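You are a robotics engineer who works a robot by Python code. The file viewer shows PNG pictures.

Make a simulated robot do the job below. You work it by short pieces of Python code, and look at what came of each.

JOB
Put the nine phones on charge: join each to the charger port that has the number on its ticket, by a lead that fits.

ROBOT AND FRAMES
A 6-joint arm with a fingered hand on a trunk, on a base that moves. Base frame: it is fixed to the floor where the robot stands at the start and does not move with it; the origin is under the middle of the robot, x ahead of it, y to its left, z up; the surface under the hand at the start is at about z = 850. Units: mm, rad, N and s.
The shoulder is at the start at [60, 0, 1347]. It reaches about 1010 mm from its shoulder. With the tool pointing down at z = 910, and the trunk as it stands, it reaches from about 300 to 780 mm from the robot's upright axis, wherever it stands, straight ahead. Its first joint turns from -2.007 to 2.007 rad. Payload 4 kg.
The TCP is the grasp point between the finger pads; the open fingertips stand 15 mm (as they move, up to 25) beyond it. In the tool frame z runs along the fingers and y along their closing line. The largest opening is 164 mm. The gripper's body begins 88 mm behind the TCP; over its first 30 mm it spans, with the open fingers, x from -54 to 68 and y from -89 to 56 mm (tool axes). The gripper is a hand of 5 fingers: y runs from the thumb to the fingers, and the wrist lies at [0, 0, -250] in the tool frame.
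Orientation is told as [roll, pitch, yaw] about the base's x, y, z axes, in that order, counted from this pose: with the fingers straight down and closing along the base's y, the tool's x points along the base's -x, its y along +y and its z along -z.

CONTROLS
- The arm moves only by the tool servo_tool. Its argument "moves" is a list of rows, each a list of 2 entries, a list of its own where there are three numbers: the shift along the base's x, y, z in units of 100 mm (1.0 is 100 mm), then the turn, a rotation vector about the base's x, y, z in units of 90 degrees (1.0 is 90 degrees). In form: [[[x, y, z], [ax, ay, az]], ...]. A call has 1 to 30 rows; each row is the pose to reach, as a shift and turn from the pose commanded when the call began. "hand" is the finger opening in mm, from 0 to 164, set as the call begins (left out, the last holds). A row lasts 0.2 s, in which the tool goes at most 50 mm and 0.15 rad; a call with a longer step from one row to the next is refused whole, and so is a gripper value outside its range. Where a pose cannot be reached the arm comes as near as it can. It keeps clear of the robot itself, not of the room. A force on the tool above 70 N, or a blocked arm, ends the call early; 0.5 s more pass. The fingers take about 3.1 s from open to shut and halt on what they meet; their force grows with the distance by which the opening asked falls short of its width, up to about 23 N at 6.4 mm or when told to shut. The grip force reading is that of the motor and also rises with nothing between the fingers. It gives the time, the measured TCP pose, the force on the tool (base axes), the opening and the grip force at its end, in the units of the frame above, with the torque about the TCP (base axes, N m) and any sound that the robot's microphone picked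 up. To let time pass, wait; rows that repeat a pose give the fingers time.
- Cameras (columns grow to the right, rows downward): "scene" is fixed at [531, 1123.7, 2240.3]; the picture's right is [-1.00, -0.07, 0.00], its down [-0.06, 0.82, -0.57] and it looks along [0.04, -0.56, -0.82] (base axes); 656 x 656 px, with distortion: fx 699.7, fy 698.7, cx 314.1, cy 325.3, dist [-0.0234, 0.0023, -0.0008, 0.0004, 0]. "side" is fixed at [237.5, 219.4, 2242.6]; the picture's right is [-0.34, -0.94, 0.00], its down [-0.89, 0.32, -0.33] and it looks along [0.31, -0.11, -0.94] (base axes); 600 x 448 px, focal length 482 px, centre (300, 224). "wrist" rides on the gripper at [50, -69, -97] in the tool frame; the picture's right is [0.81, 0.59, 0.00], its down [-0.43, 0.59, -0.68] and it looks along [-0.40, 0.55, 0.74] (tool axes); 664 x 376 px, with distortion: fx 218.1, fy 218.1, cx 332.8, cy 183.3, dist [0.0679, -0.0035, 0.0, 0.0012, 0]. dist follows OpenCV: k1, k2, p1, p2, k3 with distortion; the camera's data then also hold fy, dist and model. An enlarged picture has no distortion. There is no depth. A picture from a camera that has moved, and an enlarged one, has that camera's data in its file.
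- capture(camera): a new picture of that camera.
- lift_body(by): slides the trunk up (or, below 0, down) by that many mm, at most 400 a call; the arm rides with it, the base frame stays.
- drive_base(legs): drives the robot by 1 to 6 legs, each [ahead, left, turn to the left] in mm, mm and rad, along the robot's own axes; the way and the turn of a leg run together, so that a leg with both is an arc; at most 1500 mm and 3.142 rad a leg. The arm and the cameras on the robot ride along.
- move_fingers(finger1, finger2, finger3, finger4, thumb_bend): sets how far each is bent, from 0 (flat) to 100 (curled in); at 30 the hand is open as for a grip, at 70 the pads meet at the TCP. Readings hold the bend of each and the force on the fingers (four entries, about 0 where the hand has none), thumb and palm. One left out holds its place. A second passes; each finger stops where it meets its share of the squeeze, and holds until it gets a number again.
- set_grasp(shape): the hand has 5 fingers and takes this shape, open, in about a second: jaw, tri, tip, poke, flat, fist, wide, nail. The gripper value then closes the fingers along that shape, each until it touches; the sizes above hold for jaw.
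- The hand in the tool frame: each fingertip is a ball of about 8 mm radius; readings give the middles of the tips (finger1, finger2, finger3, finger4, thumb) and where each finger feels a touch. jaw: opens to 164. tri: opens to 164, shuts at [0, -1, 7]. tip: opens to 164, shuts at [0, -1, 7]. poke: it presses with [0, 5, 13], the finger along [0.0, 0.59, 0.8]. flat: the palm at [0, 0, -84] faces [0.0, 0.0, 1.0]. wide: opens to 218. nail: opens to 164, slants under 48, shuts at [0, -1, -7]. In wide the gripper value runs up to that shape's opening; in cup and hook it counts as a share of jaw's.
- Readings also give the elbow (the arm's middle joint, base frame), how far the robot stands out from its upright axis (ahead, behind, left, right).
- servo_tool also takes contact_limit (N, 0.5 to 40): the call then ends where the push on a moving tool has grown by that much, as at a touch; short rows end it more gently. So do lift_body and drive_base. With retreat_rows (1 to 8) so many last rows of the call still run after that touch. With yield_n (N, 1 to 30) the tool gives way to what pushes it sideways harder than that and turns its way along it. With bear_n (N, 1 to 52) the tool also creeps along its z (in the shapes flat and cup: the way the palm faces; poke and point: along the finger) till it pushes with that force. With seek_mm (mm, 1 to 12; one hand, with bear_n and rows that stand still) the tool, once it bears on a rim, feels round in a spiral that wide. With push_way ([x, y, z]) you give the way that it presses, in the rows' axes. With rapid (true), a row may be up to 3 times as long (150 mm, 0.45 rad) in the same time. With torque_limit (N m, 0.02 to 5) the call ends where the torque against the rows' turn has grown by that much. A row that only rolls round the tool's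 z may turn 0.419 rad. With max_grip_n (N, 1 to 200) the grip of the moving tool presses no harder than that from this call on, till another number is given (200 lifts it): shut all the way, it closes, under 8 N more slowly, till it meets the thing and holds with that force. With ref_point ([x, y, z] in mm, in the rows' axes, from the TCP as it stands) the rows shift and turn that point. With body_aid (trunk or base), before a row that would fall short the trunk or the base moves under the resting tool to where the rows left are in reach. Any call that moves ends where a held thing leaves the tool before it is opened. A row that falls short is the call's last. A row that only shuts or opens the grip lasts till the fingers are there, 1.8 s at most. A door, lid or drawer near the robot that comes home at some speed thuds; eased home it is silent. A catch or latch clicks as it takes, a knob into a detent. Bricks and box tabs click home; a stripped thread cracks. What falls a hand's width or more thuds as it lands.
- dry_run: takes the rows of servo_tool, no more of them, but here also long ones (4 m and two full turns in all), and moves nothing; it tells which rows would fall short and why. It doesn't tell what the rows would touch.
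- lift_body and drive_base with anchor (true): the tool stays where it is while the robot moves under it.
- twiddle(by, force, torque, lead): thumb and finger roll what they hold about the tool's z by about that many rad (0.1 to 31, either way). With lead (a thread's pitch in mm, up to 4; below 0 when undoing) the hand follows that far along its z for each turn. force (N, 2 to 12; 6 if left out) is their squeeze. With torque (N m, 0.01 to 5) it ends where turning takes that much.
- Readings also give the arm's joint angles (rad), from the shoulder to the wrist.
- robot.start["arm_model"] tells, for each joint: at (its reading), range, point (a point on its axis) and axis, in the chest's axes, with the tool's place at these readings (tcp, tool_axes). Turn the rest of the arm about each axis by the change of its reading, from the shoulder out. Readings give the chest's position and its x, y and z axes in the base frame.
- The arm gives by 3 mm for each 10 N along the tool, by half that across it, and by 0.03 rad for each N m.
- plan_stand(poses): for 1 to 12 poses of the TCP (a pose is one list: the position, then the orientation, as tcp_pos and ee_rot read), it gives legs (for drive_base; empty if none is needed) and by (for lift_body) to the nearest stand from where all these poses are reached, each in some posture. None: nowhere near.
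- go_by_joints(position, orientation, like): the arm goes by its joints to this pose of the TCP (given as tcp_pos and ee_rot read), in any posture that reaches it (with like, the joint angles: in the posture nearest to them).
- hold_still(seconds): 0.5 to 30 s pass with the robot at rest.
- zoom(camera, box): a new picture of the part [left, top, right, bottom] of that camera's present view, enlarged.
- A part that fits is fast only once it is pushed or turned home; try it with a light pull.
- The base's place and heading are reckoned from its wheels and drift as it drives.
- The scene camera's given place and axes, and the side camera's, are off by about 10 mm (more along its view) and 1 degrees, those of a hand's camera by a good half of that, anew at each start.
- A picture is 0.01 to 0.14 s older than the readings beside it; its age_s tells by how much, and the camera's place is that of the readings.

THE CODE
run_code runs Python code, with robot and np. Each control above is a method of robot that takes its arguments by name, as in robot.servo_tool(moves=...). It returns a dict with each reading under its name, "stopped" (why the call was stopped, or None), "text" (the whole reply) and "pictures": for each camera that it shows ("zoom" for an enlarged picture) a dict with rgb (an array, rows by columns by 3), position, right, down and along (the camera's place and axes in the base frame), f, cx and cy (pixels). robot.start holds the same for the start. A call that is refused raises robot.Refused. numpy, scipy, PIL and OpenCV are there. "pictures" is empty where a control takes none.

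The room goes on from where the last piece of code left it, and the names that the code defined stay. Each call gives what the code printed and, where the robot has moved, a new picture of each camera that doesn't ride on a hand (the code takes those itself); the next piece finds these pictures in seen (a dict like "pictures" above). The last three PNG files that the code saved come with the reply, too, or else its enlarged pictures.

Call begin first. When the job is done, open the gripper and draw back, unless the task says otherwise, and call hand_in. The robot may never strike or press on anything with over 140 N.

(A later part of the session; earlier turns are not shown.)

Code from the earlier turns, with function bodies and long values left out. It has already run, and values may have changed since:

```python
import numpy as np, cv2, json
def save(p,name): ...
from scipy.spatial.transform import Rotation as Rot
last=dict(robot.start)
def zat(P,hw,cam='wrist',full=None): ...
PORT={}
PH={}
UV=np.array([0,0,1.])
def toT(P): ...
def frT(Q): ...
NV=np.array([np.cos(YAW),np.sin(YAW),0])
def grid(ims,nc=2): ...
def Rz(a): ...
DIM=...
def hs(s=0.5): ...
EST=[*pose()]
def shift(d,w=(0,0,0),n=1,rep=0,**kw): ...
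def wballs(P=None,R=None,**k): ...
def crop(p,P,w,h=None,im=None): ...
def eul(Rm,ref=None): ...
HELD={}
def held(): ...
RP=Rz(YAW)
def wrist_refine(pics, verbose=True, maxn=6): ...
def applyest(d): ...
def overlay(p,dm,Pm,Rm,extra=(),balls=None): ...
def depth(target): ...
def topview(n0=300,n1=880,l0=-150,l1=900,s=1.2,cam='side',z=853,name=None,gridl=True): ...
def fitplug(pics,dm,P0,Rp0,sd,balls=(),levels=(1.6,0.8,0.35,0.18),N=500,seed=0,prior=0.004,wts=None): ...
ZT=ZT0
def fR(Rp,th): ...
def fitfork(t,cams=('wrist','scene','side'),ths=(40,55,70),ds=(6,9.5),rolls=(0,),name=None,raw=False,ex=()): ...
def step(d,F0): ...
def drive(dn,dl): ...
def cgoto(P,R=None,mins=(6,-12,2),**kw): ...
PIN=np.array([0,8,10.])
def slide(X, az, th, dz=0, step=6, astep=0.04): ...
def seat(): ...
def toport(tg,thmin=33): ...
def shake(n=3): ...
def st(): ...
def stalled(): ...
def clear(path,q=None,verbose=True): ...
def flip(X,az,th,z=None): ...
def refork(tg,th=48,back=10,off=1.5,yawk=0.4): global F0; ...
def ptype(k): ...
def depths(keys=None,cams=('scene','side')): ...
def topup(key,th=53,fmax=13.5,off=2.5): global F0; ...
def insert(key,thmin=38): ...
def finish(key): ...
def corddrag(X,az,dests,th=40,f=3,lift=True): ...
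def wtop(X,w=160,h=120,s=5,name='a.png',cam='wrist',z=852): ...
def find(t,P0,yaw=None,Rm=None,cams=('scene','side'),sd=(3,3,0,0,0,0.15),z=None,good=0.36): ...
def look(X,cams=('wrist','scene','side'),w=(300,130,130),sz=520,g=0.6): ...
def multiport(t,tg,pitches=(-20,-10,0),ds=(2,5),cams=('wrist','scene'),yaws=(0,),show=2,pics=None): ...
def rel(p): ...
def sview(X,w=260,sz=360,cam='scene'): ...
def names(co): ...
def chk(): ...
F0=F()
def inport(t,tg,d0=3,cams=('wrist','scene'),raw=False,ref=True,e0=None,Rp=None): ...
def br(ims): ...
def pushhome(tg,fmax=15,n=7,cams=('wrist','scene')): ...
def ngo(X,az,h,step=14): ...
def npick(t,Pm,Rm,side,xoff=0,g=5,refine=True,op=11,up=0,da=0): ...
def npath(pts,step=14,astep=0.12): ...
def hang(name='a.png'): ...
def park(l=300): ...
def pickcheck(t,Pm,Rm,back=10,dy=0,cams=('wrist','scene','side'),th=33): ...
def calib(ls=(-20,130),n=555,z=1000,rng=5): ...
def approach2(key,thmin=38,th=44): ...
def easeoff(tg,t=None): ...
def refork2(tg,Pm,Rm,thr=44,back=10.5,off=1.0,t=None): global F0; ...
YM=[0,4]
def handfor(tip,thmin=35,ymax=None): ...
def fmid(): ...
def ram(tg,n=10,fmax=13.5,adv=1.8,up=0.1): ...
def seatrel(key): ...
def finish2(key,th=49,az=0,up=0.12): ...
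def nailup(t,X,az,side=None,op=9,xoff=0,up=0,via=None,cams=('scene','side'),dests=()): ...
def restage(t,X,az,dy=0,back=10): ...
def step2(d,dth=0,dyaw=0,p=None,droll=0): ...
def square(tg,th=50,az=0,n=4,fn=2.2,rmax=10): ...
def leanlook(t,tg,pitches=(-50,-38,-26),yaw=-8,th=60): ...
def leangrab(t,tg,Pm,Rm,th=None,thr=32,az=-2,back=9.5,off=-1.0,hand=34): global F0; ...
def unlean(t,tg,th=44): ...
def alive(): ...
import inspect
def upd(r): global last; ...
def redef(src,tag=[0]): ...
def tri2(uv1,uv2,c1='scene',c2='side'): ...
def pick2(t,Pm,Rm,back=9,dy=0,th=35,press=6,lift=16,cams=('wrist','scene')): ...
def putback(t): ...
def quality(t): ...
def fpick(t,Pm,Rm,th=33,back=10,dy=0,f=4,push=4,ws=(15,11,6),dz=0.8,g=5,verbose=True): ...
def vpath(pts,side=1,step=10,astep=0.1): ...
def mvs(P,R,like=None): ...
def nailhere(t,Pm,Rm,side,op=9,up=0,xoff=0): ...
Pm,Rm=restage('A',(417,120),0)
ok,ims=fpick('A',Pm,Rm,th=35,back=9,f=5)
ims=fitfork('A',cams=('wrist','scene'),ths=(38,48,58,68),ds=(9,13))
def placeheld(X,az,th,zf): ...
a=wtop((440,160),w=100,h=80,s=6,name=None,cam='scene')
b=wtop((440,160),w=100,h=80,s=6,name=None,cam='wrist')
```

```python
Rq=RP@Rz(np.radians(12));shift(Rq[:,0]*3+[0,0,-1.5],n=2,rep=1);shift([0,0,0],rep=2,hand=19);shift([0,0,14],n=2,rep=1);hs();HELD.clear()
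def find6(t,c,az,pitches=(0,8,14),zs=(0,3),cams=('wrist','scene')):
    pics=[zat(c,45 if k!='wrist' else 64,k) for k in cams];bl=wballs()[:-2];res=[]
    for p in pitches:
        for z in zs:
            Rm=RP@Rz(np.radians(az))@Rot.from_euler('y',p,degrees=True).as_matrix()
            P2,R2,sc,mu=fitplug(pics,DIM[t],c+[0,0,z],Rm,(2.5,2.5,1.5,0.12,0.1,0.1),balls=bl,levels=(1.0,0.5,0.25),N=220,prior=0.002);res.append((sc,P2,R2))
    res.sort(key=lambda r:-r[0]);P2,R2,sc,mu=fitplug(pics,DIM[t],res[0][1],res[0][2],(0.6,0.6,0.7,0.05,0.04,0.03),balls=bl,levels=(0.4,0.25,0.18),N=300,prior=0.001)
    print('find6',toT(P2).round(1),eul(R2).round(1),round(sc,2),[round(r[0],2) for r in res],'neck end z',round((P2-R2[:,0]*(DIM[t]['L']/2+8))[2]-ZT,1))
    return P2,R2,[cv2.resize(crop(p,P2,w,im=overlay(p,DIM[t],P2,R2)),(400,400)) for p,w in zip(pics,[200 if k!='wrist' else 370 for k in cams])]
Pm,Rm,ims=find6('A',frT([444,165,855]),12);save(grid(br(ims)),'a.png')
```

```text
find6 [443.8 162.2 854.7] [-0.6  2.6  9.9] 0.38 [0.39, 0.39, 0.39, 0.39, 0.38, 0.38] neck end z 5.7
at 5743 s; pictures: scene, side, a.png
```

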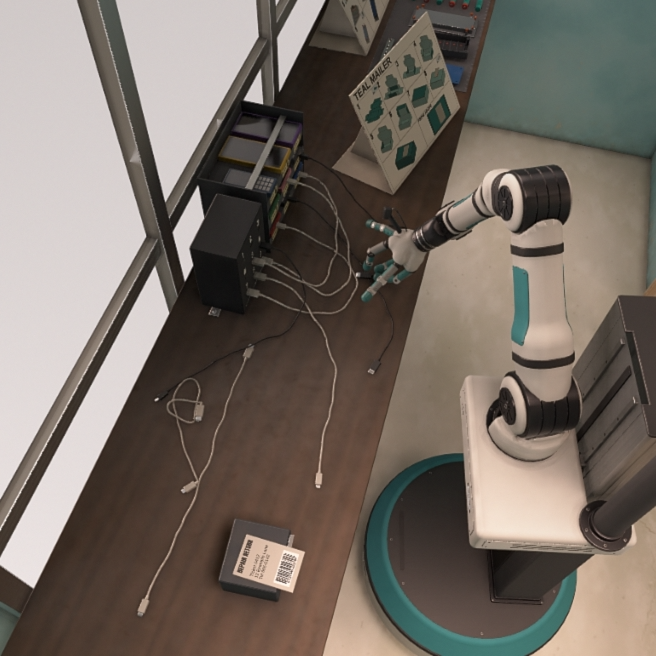

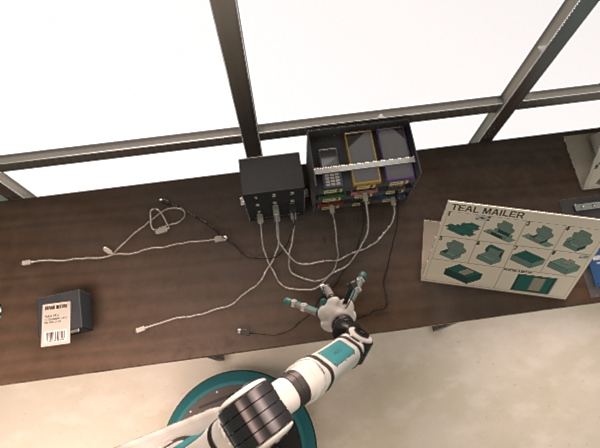

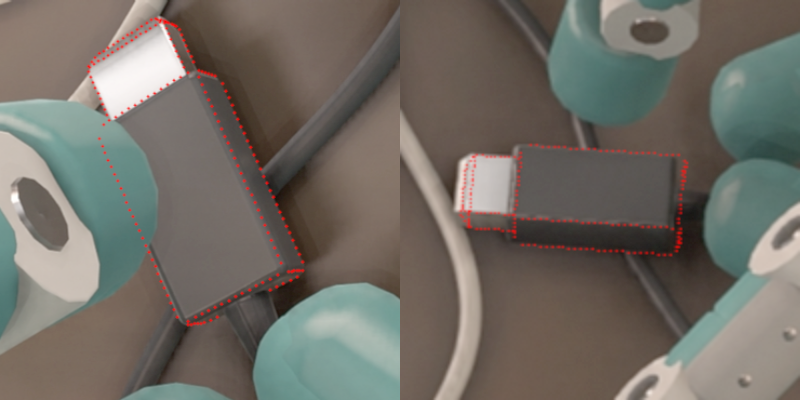

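```python
Rm=RP@Rz(np.radians(eul(Rm)[2]))
ok,ims=fpick('A',Pm,Rm,th=35,back=10,f=4,push=2);print(ok)
save(grid(br(ims)),'a.png')
```

```text
find A [443.72 162.11 854.  ] [0.  0.  9.4] 0.48 2
b [68.0, 68.0, 66.0] f [1.2, 0.9, 0.0] tips [[-19.8, -8.5, 5.6], [-18.6, 9.2, 5.7], [-2.2, 0.7, 18.7]] touch [[-19.1, -0.9, 5.9], [-18.2, 2.7, 4.6], None] F [ 0.2  0.2 -0.1]
      w 17.6 4.7
b [68.0, 68.0, 67.0] f [1.5, 1.4, 0.1] tips [[-19.6, -8.2, 5.5], [-18.6, 9.0, 5.5], [-4.1, 0.8, 17.4]] touch [[-16.8, -1.5, 5.3], [-18.4, 1.1, 4.8], None] F [0.3 0.2 0.1]
      w 14.3 5.3
b [69.0, 69.0, 68.0] f [2.1, 1.9, 0.1] tips [[-17.7, -8.9, 5.7], [-17.6, 9.5, 5.0], [-5.8, -0.2, 15.9]] touch [[-16.9, -1.2, 5.9], [-16.0, 2.8, 5.3], None] F [-0.2 -0.1 -0.3]
      w 10.6 4.7
    [24.0, 69.0, 69.0, 18.0, 68.0] [[9.1, 8.0, 5.4], [-9.3, 8.3, 5.9]] [0.4, -7.6, 3.8] [2.0, 1.9] 5.1 10.6
[0.41, 0.4]
held [-0.7 -9.  22.2] rear [-0.9  1.1 12.5] theta 43.5 rel rpy [-7.4  0.  -1. ] world [-7.7  8.5  8.2] 0.39
   fingers behind face 9.8, above axis 0.0, side 1.0 [2.0, 1.9]
True
at 5764 s; pictures: scene, side, a.png
```

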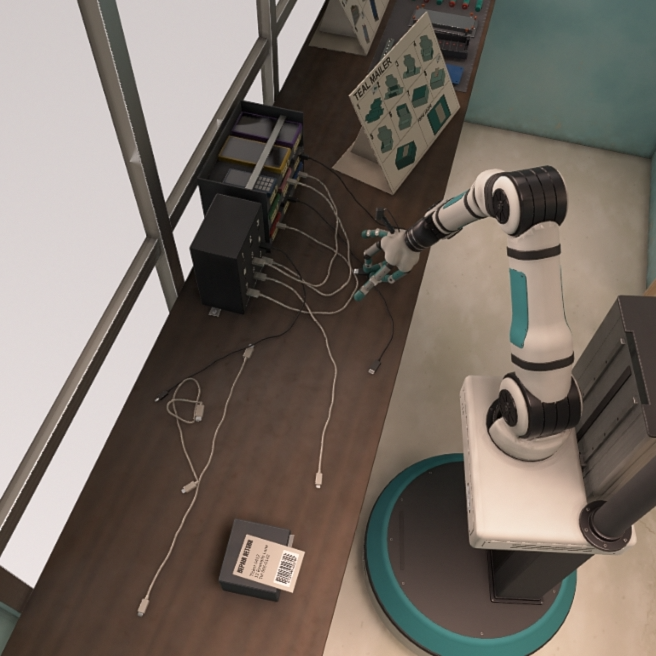

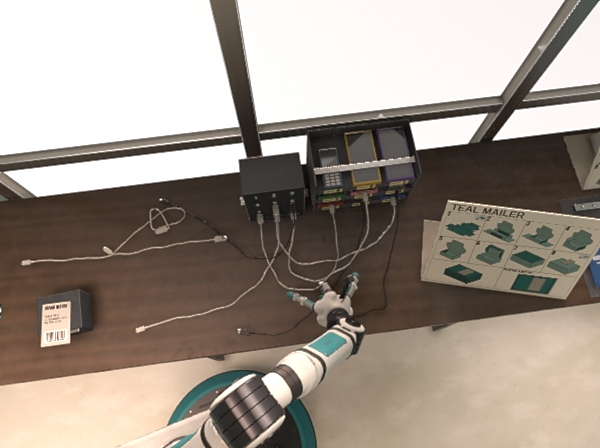

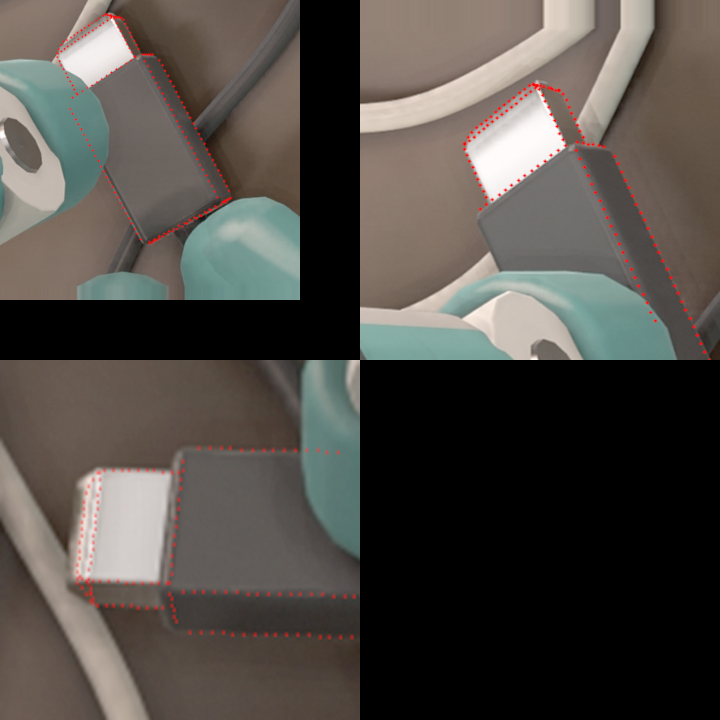

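```python
slide((440,180),8,42,dz=70,step=9);st()
slide((530,290),2,44,dz=45,step=9);st()
tg=PORT[4];YM[:]=[-10,2]
R=fR(RP@Rz(np.radians(-2)),44);cgoto(tg-75*NV+8*UV-R@PIN,R,step=8,astep=0.04);hs();st()
applyest(wrist_refine(None,True));ims=fitfork('A',cams=('wrist','scene'),ths=(34,46),ds=(9.5,));seat()
save(grid(br(ims)),'a.png')
```

```text
slide [439.6 179.6 940. ] [0.1, 2.0, 1.8, 0.0, 0.1]
    [24.0, 69.0, 69.0, 18.0, 68.0] [[9.1, 8.0, 5.4], [-9.3, 8.3, 5.9]] [0.4, -7.6, 3.8] [2.0, 1.8] 4.7 10.6
slide [530.2 290.  985. ] [0.1, 1.9, 1.8, 0.0, 0.1]
    [24.0, 69.0, 69.0, 18.0, 68.0] [[9.1, 8.0, 5.4], [-8.7, 8.0, 5.5]] [0.4, -7.6, 3.8] [1.9, 1.8] 5.2 10.6
    [24.0, 69.0, 69.0, 18.0, 68.0] [[9.1, 8.0, 5.4], [-8.7, 8.0, 5.5]] [0.4, -7.6, 3.8] [2.0, 1.9] 5.4 10.6
ports [('c', 4), ('c', 1)] corr [1.48 1.42 1.71] [ 0.4 -0.8  0.9] res [-0.  0.  0. -0.]
[0.45, 0.44]
held [-1.  -8.8 22.7] rear [-1.1  1.4 13.1] theta 43.1 rel rpy [-6.8  0.  -0.7] world [-7.  -0.8 -2.6] 0.44
   fingers behind face 10.0, above axis 0.9, side 1.6 [2.0, 1.9]
at 5776 s; pictures: scene, side, a.png
```

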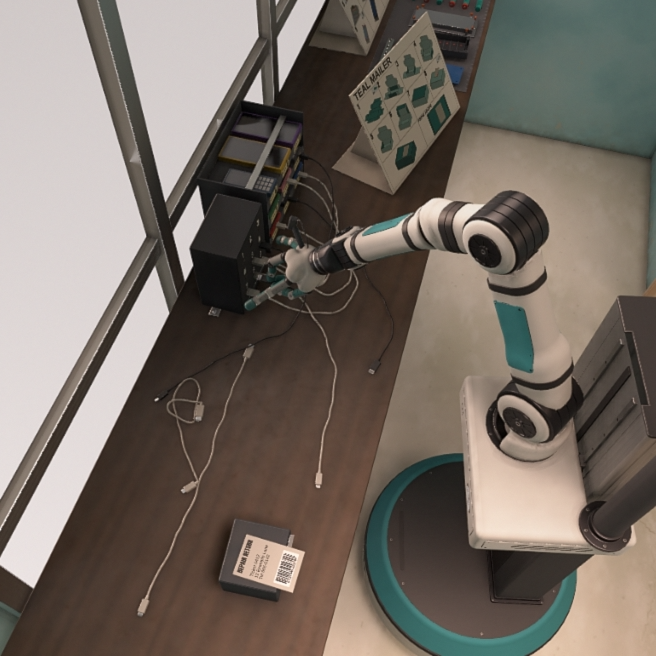

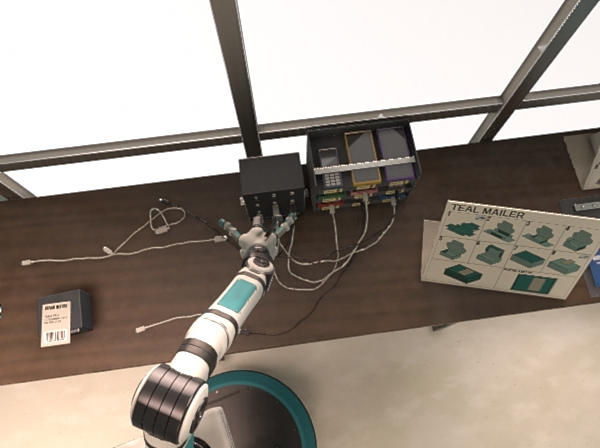

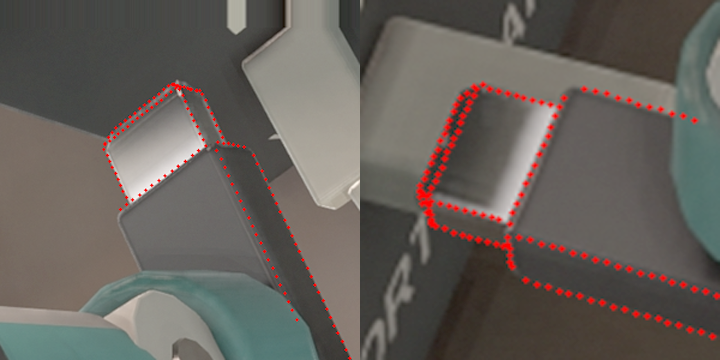

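```python
YM[:]=[-4,1]
ok,ims=toport(tg,43);print(ok);st();seat()
if ok:
    ims=square(tg,th=46,az=-1,n=2,rmax=0) or ims
    d=depth(tg);e=eul(held()[1]);print(d,e)
save(grid(br(ims)),'a.png')
```

```text
tip [-15.53  -1.31   1.16] rpy [-1.1 -0.1 -0.4] sc 0.35 held [-0.7 -8.8 21.9]
held [-0.7 -8.8 21.9] rear [-0.9  1.4 12.3] theta 42.9 rel rpy [-8.1  0.  -1. ] world [-1.1 -0.1 -0.4] 0
   fingers behind face 9.3, above axis 0.4, side 1.4 [2.0, 1.8]
tip [-5.33  0.1   0.98] rpy [3.1 0.2 0.1] sc 0.27 held [-0.5 -8.5 21.1]
tip [-4.91 -0.86 -0.45] rpy [2.8 0.3 0.1] sc 0.26 held [-0.5 -8.5 21. ]
tip [-1.45 -0.22 -0.33] rpy [-0.3 -0.3 -0.3] sc 0.34 held [-0.6 -8.9 22. ]
[1.4 0.  0. ] F [ 0.1 -0.4  0.6] [0.2, 1.9, 1.9, 0.0, 0.1] [] 
[1.3 0.  0. ] F [-0.8 -0.5 -0.1] [0.0, 2.0, 1.9, 0.0, 0.0] [] 
[1.3 0.  0. ] F [-1.4 -0.2  0.3] [0.1, 2.1, 2.0, 0.0, 0.1] [] 
[1.3 0.  0. ] F [-1.8 -0.1  0.2] [0.0, 2.0, 2.0, 0.1, 0.1] [] stopped in row 2: the held thing left the tool; the commanded pose is now the measured one
  in port: tip [ 1.2 -0.2  0. ] rpy [0.7 2.4 1.3] [0.36, 0.36, 0.36, 0.28, 0.35] rear [-0.3  0.8 10. ]
True
    [24.0, 69.0, 69.0, 18.0, 68.0] [[9.1, 8.0, 5.4], [-8.6, 7.6, 5.7]] [0.4, -7.6, 3.8] [2.0, 2.0] 5.2 10.6
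   fingers behind face 8.1, above axis -1.9, side 0.3 [2.0, 2.0]
[-0.   0.5 -0.9] F [-0.6 -0.1  0.1] [0.0, 1.9, 1.9, 0.1, 0.0] [] 
[-0.   0.5 -0.9] F [-0.6  0.1 -0.1] [0.0, 2.0, 2.0, 0.1, 0.1] [] 
  in port: tip [ 0.9 -0.1  0.4] rpy [ 1.4 -1.2 -0.7] [0.33, 0.33, 0.3, 0.33] rear [-0.4  1.7 10.7]
   hand 46.0 -1.0 8.0
[ 0.92 -0.08  0.4 ] [ 1.38 -1.18 -0.74]
at 5790 s; pictures: scene, side, a.png
```

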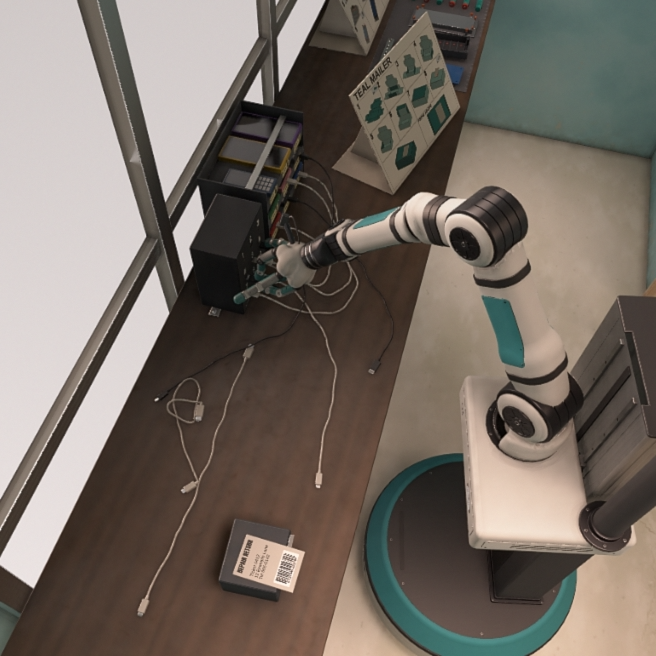

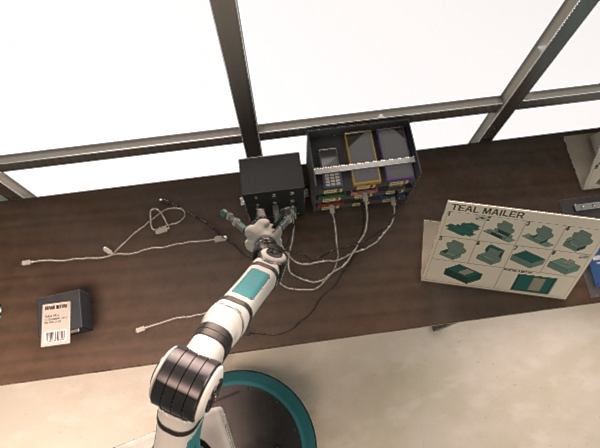

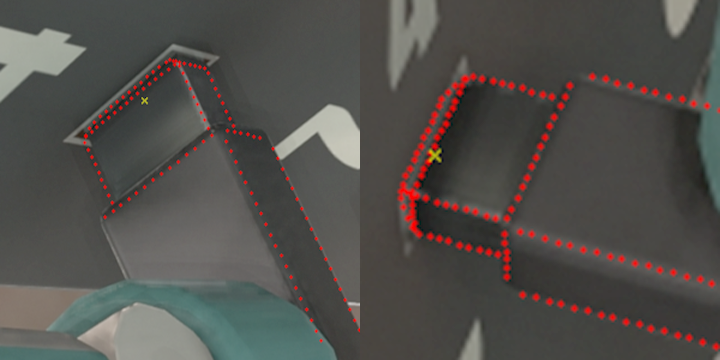

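```python
sn=ram(tg,n=11,up=0.15)
if sn: ims=seatrel(('c',4))
else: hs();ims=inport('A',tg,4);seat()
save(grid(br(ims)),'a.png')
```

```text
F [-2.4  1.2 -0.1] [0.0, 2.2, 2.1, 0.1, 0.0] [] 
  F [-5.3  0.2  0.8] [0.1, 2.4, 2.4, 0.0, 0.1] [] 
  F [-5.9  0.4  0.3] [0.1, 2.8, 2.9, 0.1, 0.0] [] 
  F [-6.  -0.2 -0.1] [0.0, 3.5, 4.1, 0.0, 0.0] [] 
  F [-8.  -0.8 -1.6] [0.0, 4.4, 4.8, 0.0, 0.0] [] 
  F [-10.6   0.5  -1.3] [0.1, 5.1, 5.7, 0.0, 0.0] [] 
  F [-12.1   0.2  -0.1] [0.0, 6.5, 6.6, 0.1, 0.0] [] 
  F [-12.8  -0.    0.2] [0.0, 7.1, 7.0, 0.0, 0.0] [] 
  F [-16.1   1.2  -0.1] [0.1, 7.7, 8.2, 0.0, 0.0] [] 
  F [-17.6   1.2  -0.3] [0.0, 8.2, 9.1, 0.0, 0.0] [] 
  in port: tip [ 5.1 -0.2 -0.2] rpy [ 1.2 -3.8  0.1] [np.float64(0.18), 0.31, 0.32, 0.32] rear [-1.3  8.5 10.7]
   fingers behind face 4.9, above axis 0.6, side 0.6 [8.3, 9.1]
at 5797 s; pictures: scene, side, a.png
```

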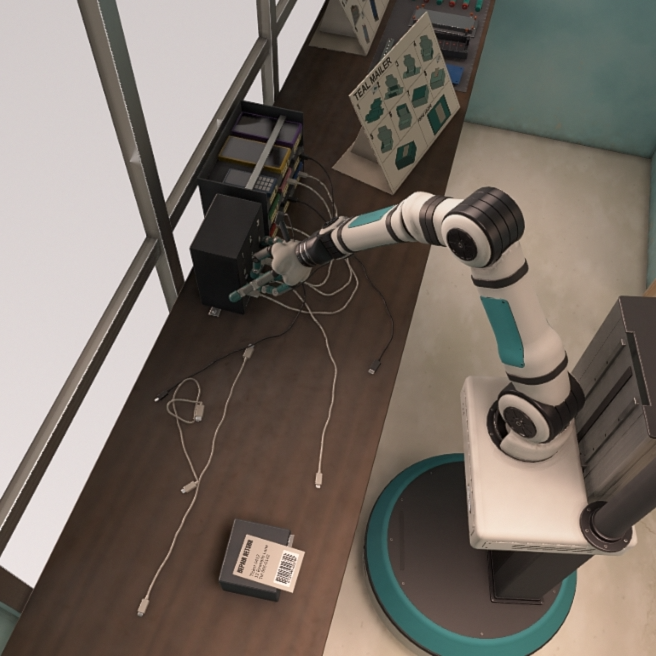

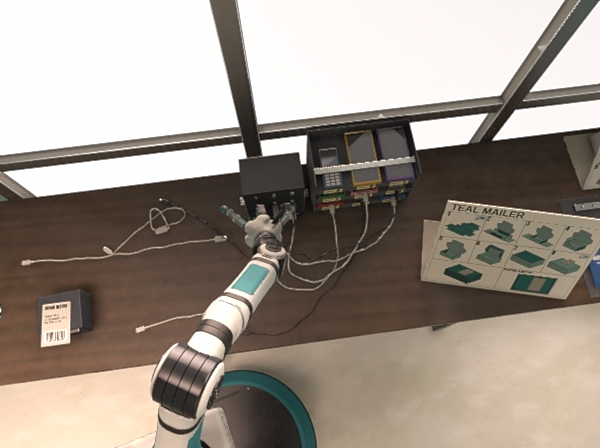

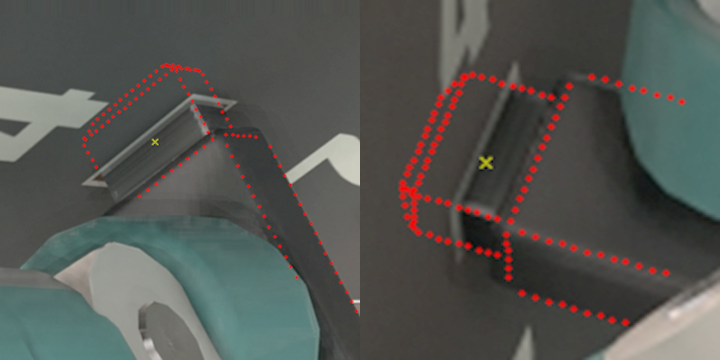

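```python
sn=False
for k in range(4):
    Fm,h,r=step([-0.2,0,1.3],F0)
    if h: sn=True;break
    if Fm[0]>-9: break
if sn: ims=seatrel(('c',4))
else: hs();ims=inport('A',tg,6);seat()
save(grid(br(ims)),'a.png')
```

```text
[sound] 5797.1 heard: snap
[-0.2  0.   1.3] F [-11.3   0.5   0.7] [0.0, 6.2, 7.4, 0.1, 0.0] ['heard: snap'] 
[1.4 0.  0.3] F [-13.6   0.2   0.1] [0.1, 7.3, 8.2, 0.1, 0.1] [] 
  in port: tip [10.2  0.1  1.5] rpy [-1.9 -3.4 -0. ] [np.float64(0.25), np.float64(0.24), np.float64(0.24)] rear [ 2.3 10.1 36.5]
[]
at 5805 s; pictures: scene, side, a.png
```

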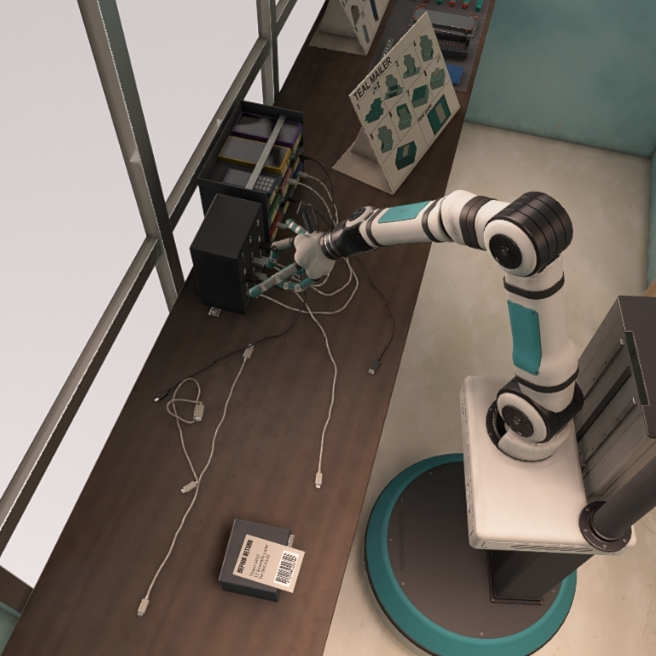

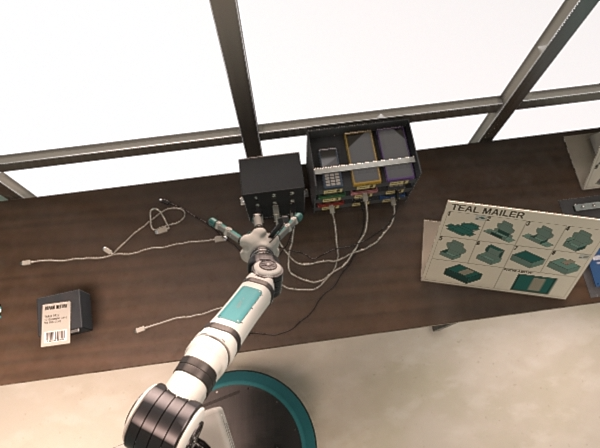

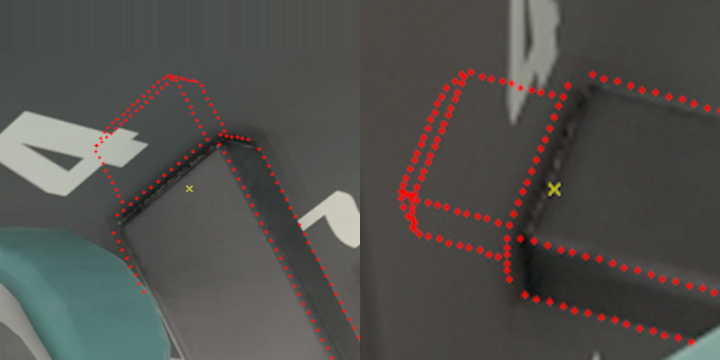

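```python
cgoto(frT([520,60,1100]),fR(RP,52),step=25);hs()
ims=depths([('c',4),('p',4)]);save(np.hstack(ims),'c.png')
topview(280,880,-150,1100,s=1.1,cam='scene',name='a.png');topview(280,880,-150,1100,s=1.1,cam='side',name='b.png')
```

```text
('c', 4) tip [ 9.6 -0.3  0.4] of 9.2 [-0.2 -1.8 -0.2] 0.33
('p', 4) tip [4.8 0.4 0.4] of 9 [ 3.3 -2.2 -0.6] 0.32
at 5810 s; pictures: scene, side, c.png, a.png, b.png
```

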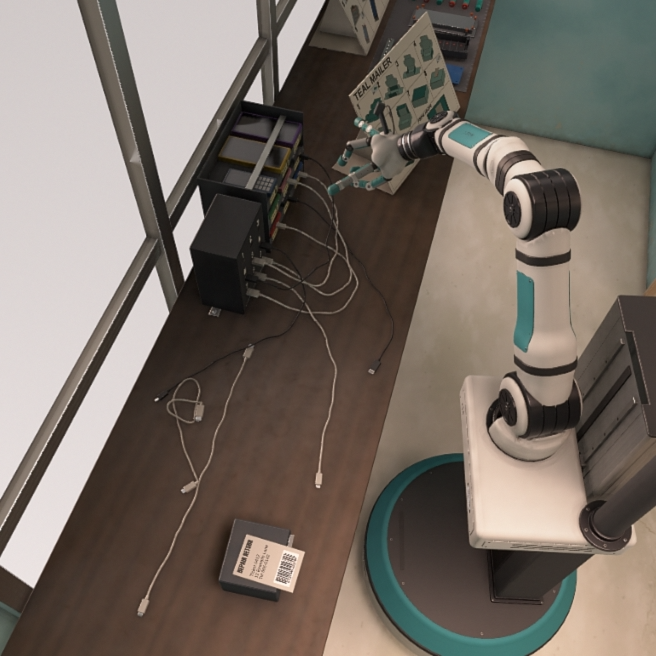

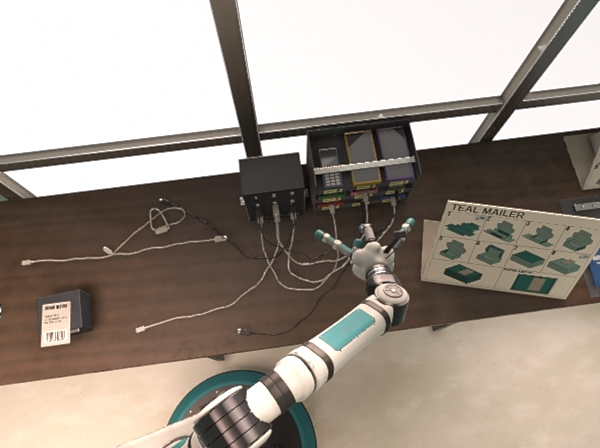

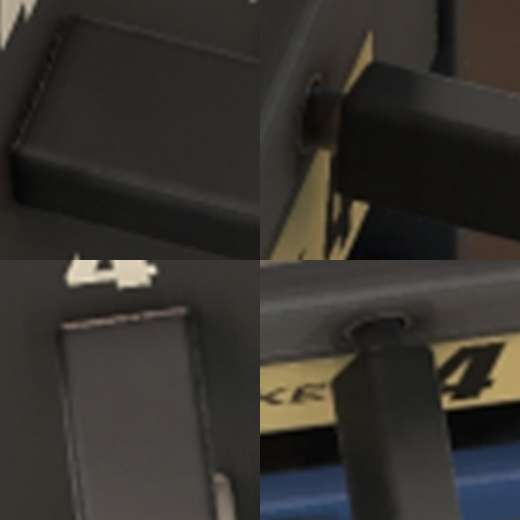

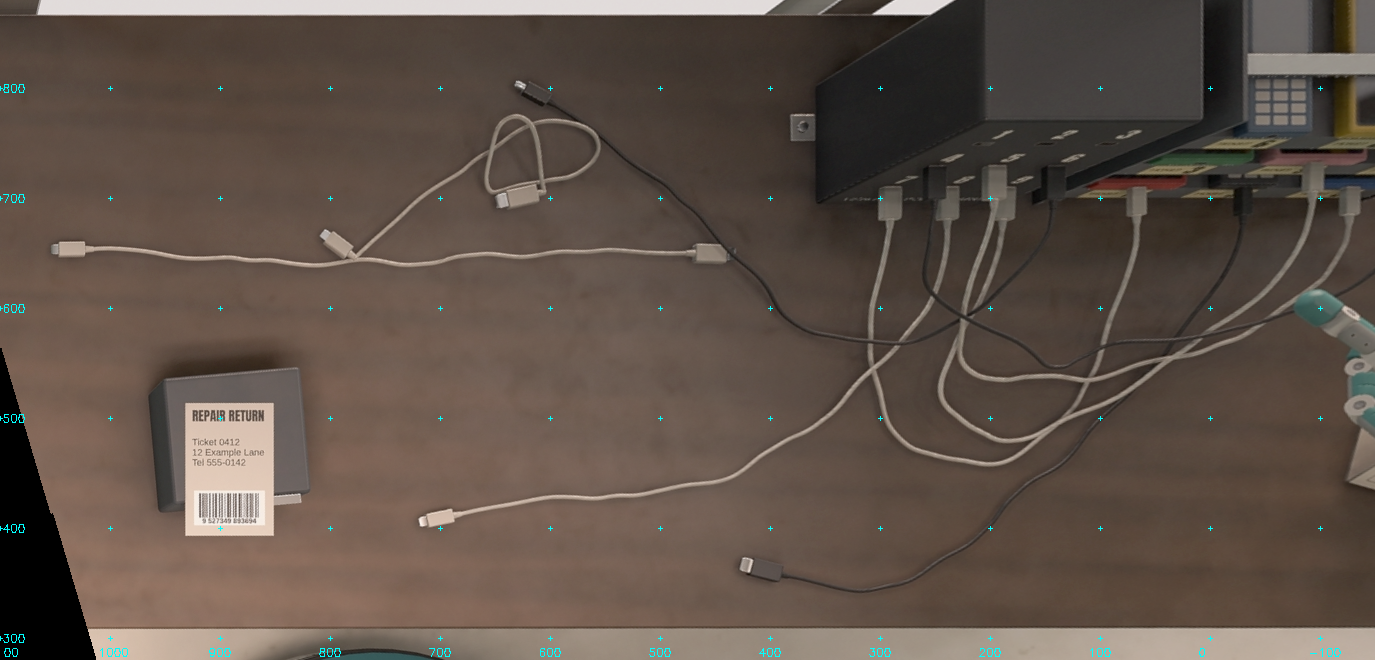

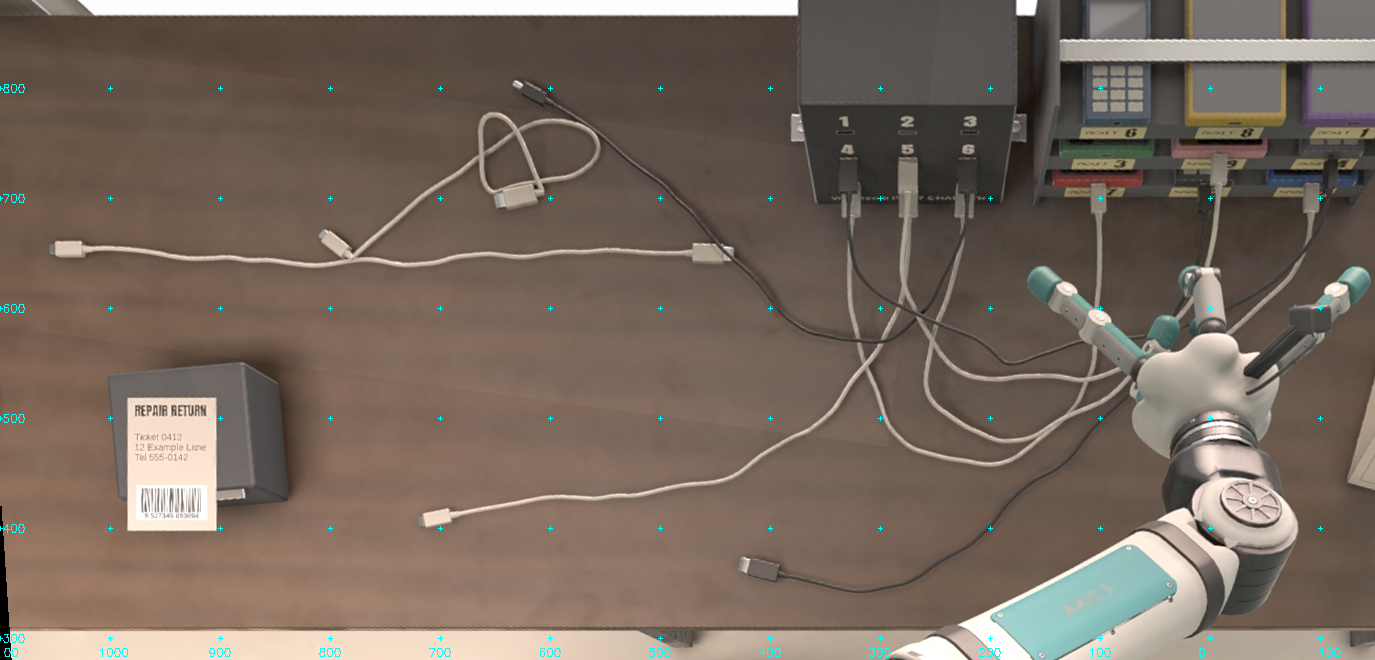

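```python
cgoto(frT([520,330,1100]),step=25);hs()
drive(0,-280)
calib(ls=(130,-20),z=1050)
ims=depths();save(grid(ims,6),'a.png')
save(np.hstack(look(PH[4]-25*NV,w=(376,400,400))),'b.png')
```

```text
None [39.0, 257.3, 0.038] [ 520.25   48.06 1098.86] []
[('p', 3), ('c', 3)]
[('p', 8), ('p', 6), ('c', 3), ('c', 2), ('c', 1)]
7 odo [0.68 5.3  1.18] -7.2 mrad rms 0.66
('c', 4) tip [ 9.5 -0.2  0.5] of 9.2 [-0.7 -1.5 -0.4] 0.32
('c', 5) tip [ 9.5 -0.1 -0.1] of 9.2 [-0.2 -0.7  0. ] 0.55
('c', 6) tip [9.6 0.7 0.1] of 9.2 [ 0.8 -1.2  1.1] 0.32
('c', 7) tip [ 9.4 -0.1  0.2] of 9.2 [ 0.2 -1.4 -0. ] 0.48
('c', 8) tip [ 9.3 -0.1  0.2] of 9.2 [-0.  -1.3  0.1] 0.38
('c', 9) tip [ 9.  -0.   0.3] of 9.2 [-0.2 -2.1 -1.5] 0.36
('p', 2) tip [8.7 0.5 0.3] of 9 [ 0.1 -0.6  0.1] 0.29
('p', 4) tip [4.7 0.5 0.5] of 9 [ 2.9 -2.  -0.6] 0.32
('p', 5) tip [ 7.1 -0.   0.1] of 7 [-0.3 -1.5 -0.5] 0.47
('p', 7) tip [ 6.9 -0.1 -0.1] of 7 [-1.4 -1.2  1.5] 0.48
('p', 9) tip [ 6.8 -0.4 -0.1] of 7 [ 0.5 -0.5 -1.7] 0.46
at 5821 s; pictures: scene, side, a.png, b.png
```

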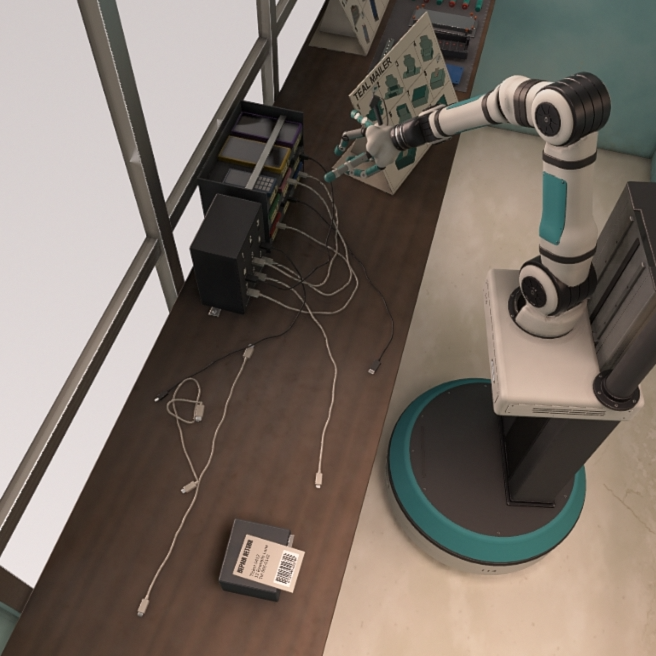

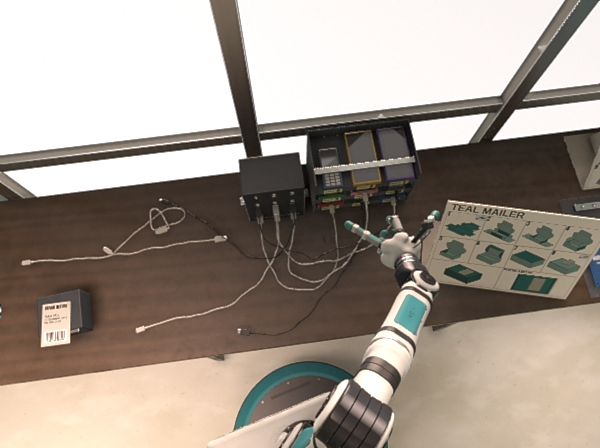

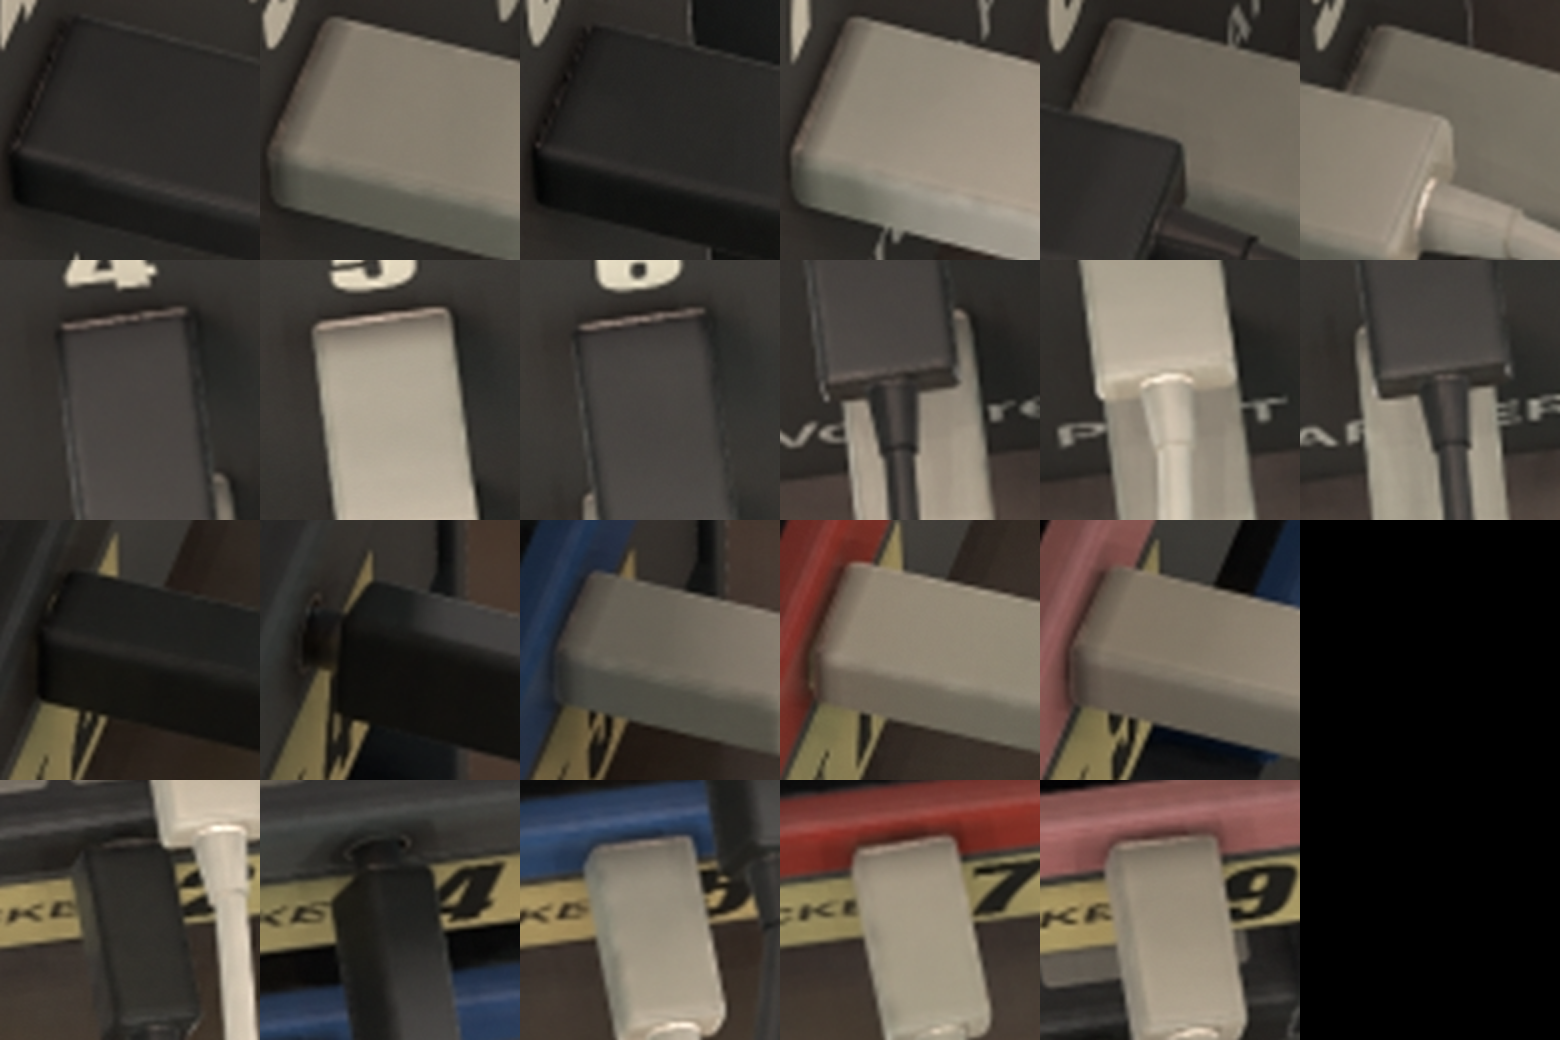

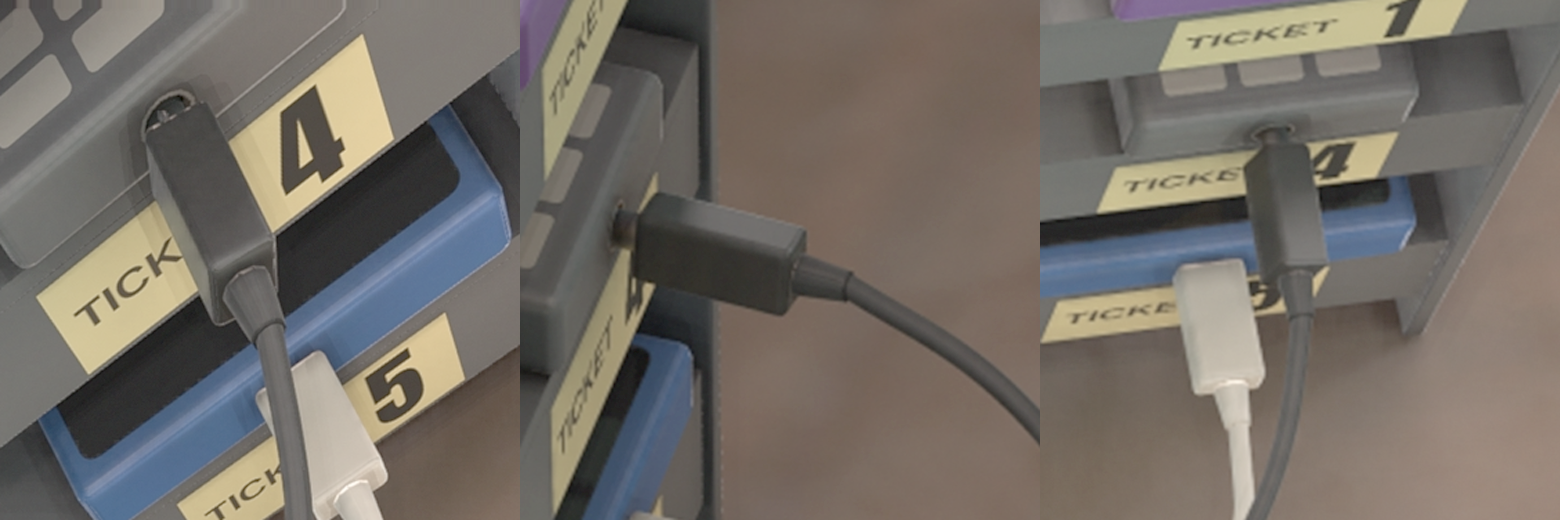

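```python
src=inspect.getsource(topup).replace("def topup(key,th=53,fmax=13.5,off=2.5):","def topup(key,th=53,fmax=13.5,off=2.5,out=0,n=12,up=0.35):").replace("(D['L']+11)","(D['L']+11+out)").replace("range(12)","range(n)").replace("[1.6,0,0.35]","[1.6,0,up]").replace("mins=(6,","mins=(2,")
redef(src)
ims=topup(('p',4),th=52,fmax=14.5,off=1.0,out=4.5,n=16,up=0.3)
hs();ims+=depths([('p',4)]);save(grid(br(ims)),'a.png')
```

```text
clear [  1. 147.  57.] [ 1.    0.46  0.    1.88 -1.66 -0.58 -2.  ]
Traceback (most recent call last):
  File "code425", line 3, in <module>
    ims=topup(('p',4),th=52,fmax=14.5,off=1.0,out=4.5,n=16,up=0.3)
  File "code180", line 4, in mv
    r=move(P,R,like=q,**kw)
  File "code120", line 10, in move
    if any(a<b for a,b in zip(m,mins)): print('clear',np.round(m),np.round(q,2));raise RuntimeError('too close')
                                                                                 ^^^^^^^^^^^^^^^^^^^^^^^^^^^^^^^
RuntimeError: too close
at 5821 s; pictures: none, as the robot has not moved
```

```python
R=fR(RP,52);C=PH[4]-NV*(24+11+4.5)+UV*1.0;P=C-R@np.array([0,9.5,6.5])
for d in ([-15,25,35],[-10,0,30],[-4,0,22],[0,0,0]): print(np.round(clear([(P+frT(d),R)],verbose=False)))
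cgoto(P+frT([-15,25,35]),R,step=12);hs()
ims=topup(('p',4),th=52,fmax=14.5,off=1.0,out=4.5,n=16,up=0.3)
hs();ims+=depths([('p',4)]);save(grid(br(ims)),'a.png')
```

```text
[ 41. 137.  27.]
[ 20. 132.  22.]
[ 21. 124.  14.]
[ 18. 102.   6.]
[1.6 0.  0.3] F [-2.8  0.4 -0.9] [0.0, 0.9, 0.5, 0.1, 0.0] [] 
[1.6 0.  0.3] F [-1.6  1.1 -0.8] [0.0, 0.9, 1.2, 0.1, 0.3] [] 
[1.6 0.  0.3] F [-2.4  0.4 -0.4] [0.1, 1.0, 2.7, 0.1, 0.2] [] 
[1.6 0.  0.3] F [-4.1 -0.1 -1.1] [0.1, 1.5, 3.0, 0.0, 0.0] [] 
[1.6 0.  0.3] F [-6.5  1.3 -0.5] [0.0, 1.6, 5.1, 0.0, 0.0] [] 
[1.6 0.  0.3] F [-7.8  0.9 -0.8] [0.0, 1.8, 6.3, 0.0, 0.1] [] 
[1.6 0.  0.3] F [-10.6   1.   -1. ] [0.1, 1.7, 8.7, 0.1, 0.1] [] 
[1.6 0.  0.3] F [-12.4   2.   -1.2] [0.0, 1.5, 10.5, 0.1, 0.1] [] 
[1.6 0.  0.3] F [-4.5  1.4 -3.1] [0.0, 1.1, 6.1, 0.0, 1.1] [] 
[1.6 0.  0.3] F [-6.   1.7 -3.1] [0.1, 1.7, 6.8, 0.0, 1.7] [] 
[1.6 0.  0.3] F [-6.6  1.5 -3.7] [0.0, 1.7, 7.9, 0.1, 2.0] [] 
[1.6 0.  0.3] F [-7.4  1.3 -4.7] [0.0, 2.2, 8.9, 0.1, 1.5] [] 
[1.6 0.  0.3] F [-8.7  0.7 -4.7] [0.1, 2.9, 9.1, 0.0, 2.1] [] 
[1.6 0.  0.3] F [-9.5  1.1 -5.9] [0.0, 3.0, 9.5, 0.2, 1.1] [] 
[1.6 0.  0.3] F [-10.7   1.3  -6.1] [0.0, 3.1, 10.3, 0.0, 1.1] [] 
[1.6 0.  0.3] F [-12.4   1.3  -7.4] [0.0, 3.4, 10.7, 0.8, 0.3] [] 
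   [sound] 5856.0 heard: pop
  in port: tip [ 6.  -0.2  3.9] rpy [ -1.  -20.   -0.1] [np.float64(-0.06), np.float64(0.01), np.float64(0.01)] rear [-0.7 29.9 33.8]
clear [ -1. 142.  30.]
Traceback (most recent call last):
  File "code426", line 4, in <module>
    ims=topup(('p',4),th=52,fmax=14.5,off=1.0,out=4.5,n=16,up=0.3)
  File "code154", line 14, in cgoto
    if any(a<b for a,b in zip(m,mins)): print('clear',np.round(m));raise RuntimeError('too close')
                                                                   ^^^^^^^^^^^^^^^^^^^^^^^^^^^^^^^
RuntimeError: too close
at 5858 s; pictures: scene, side, 10625_zoom.png, 10627_zoom.png, 10629_zoom.png
```

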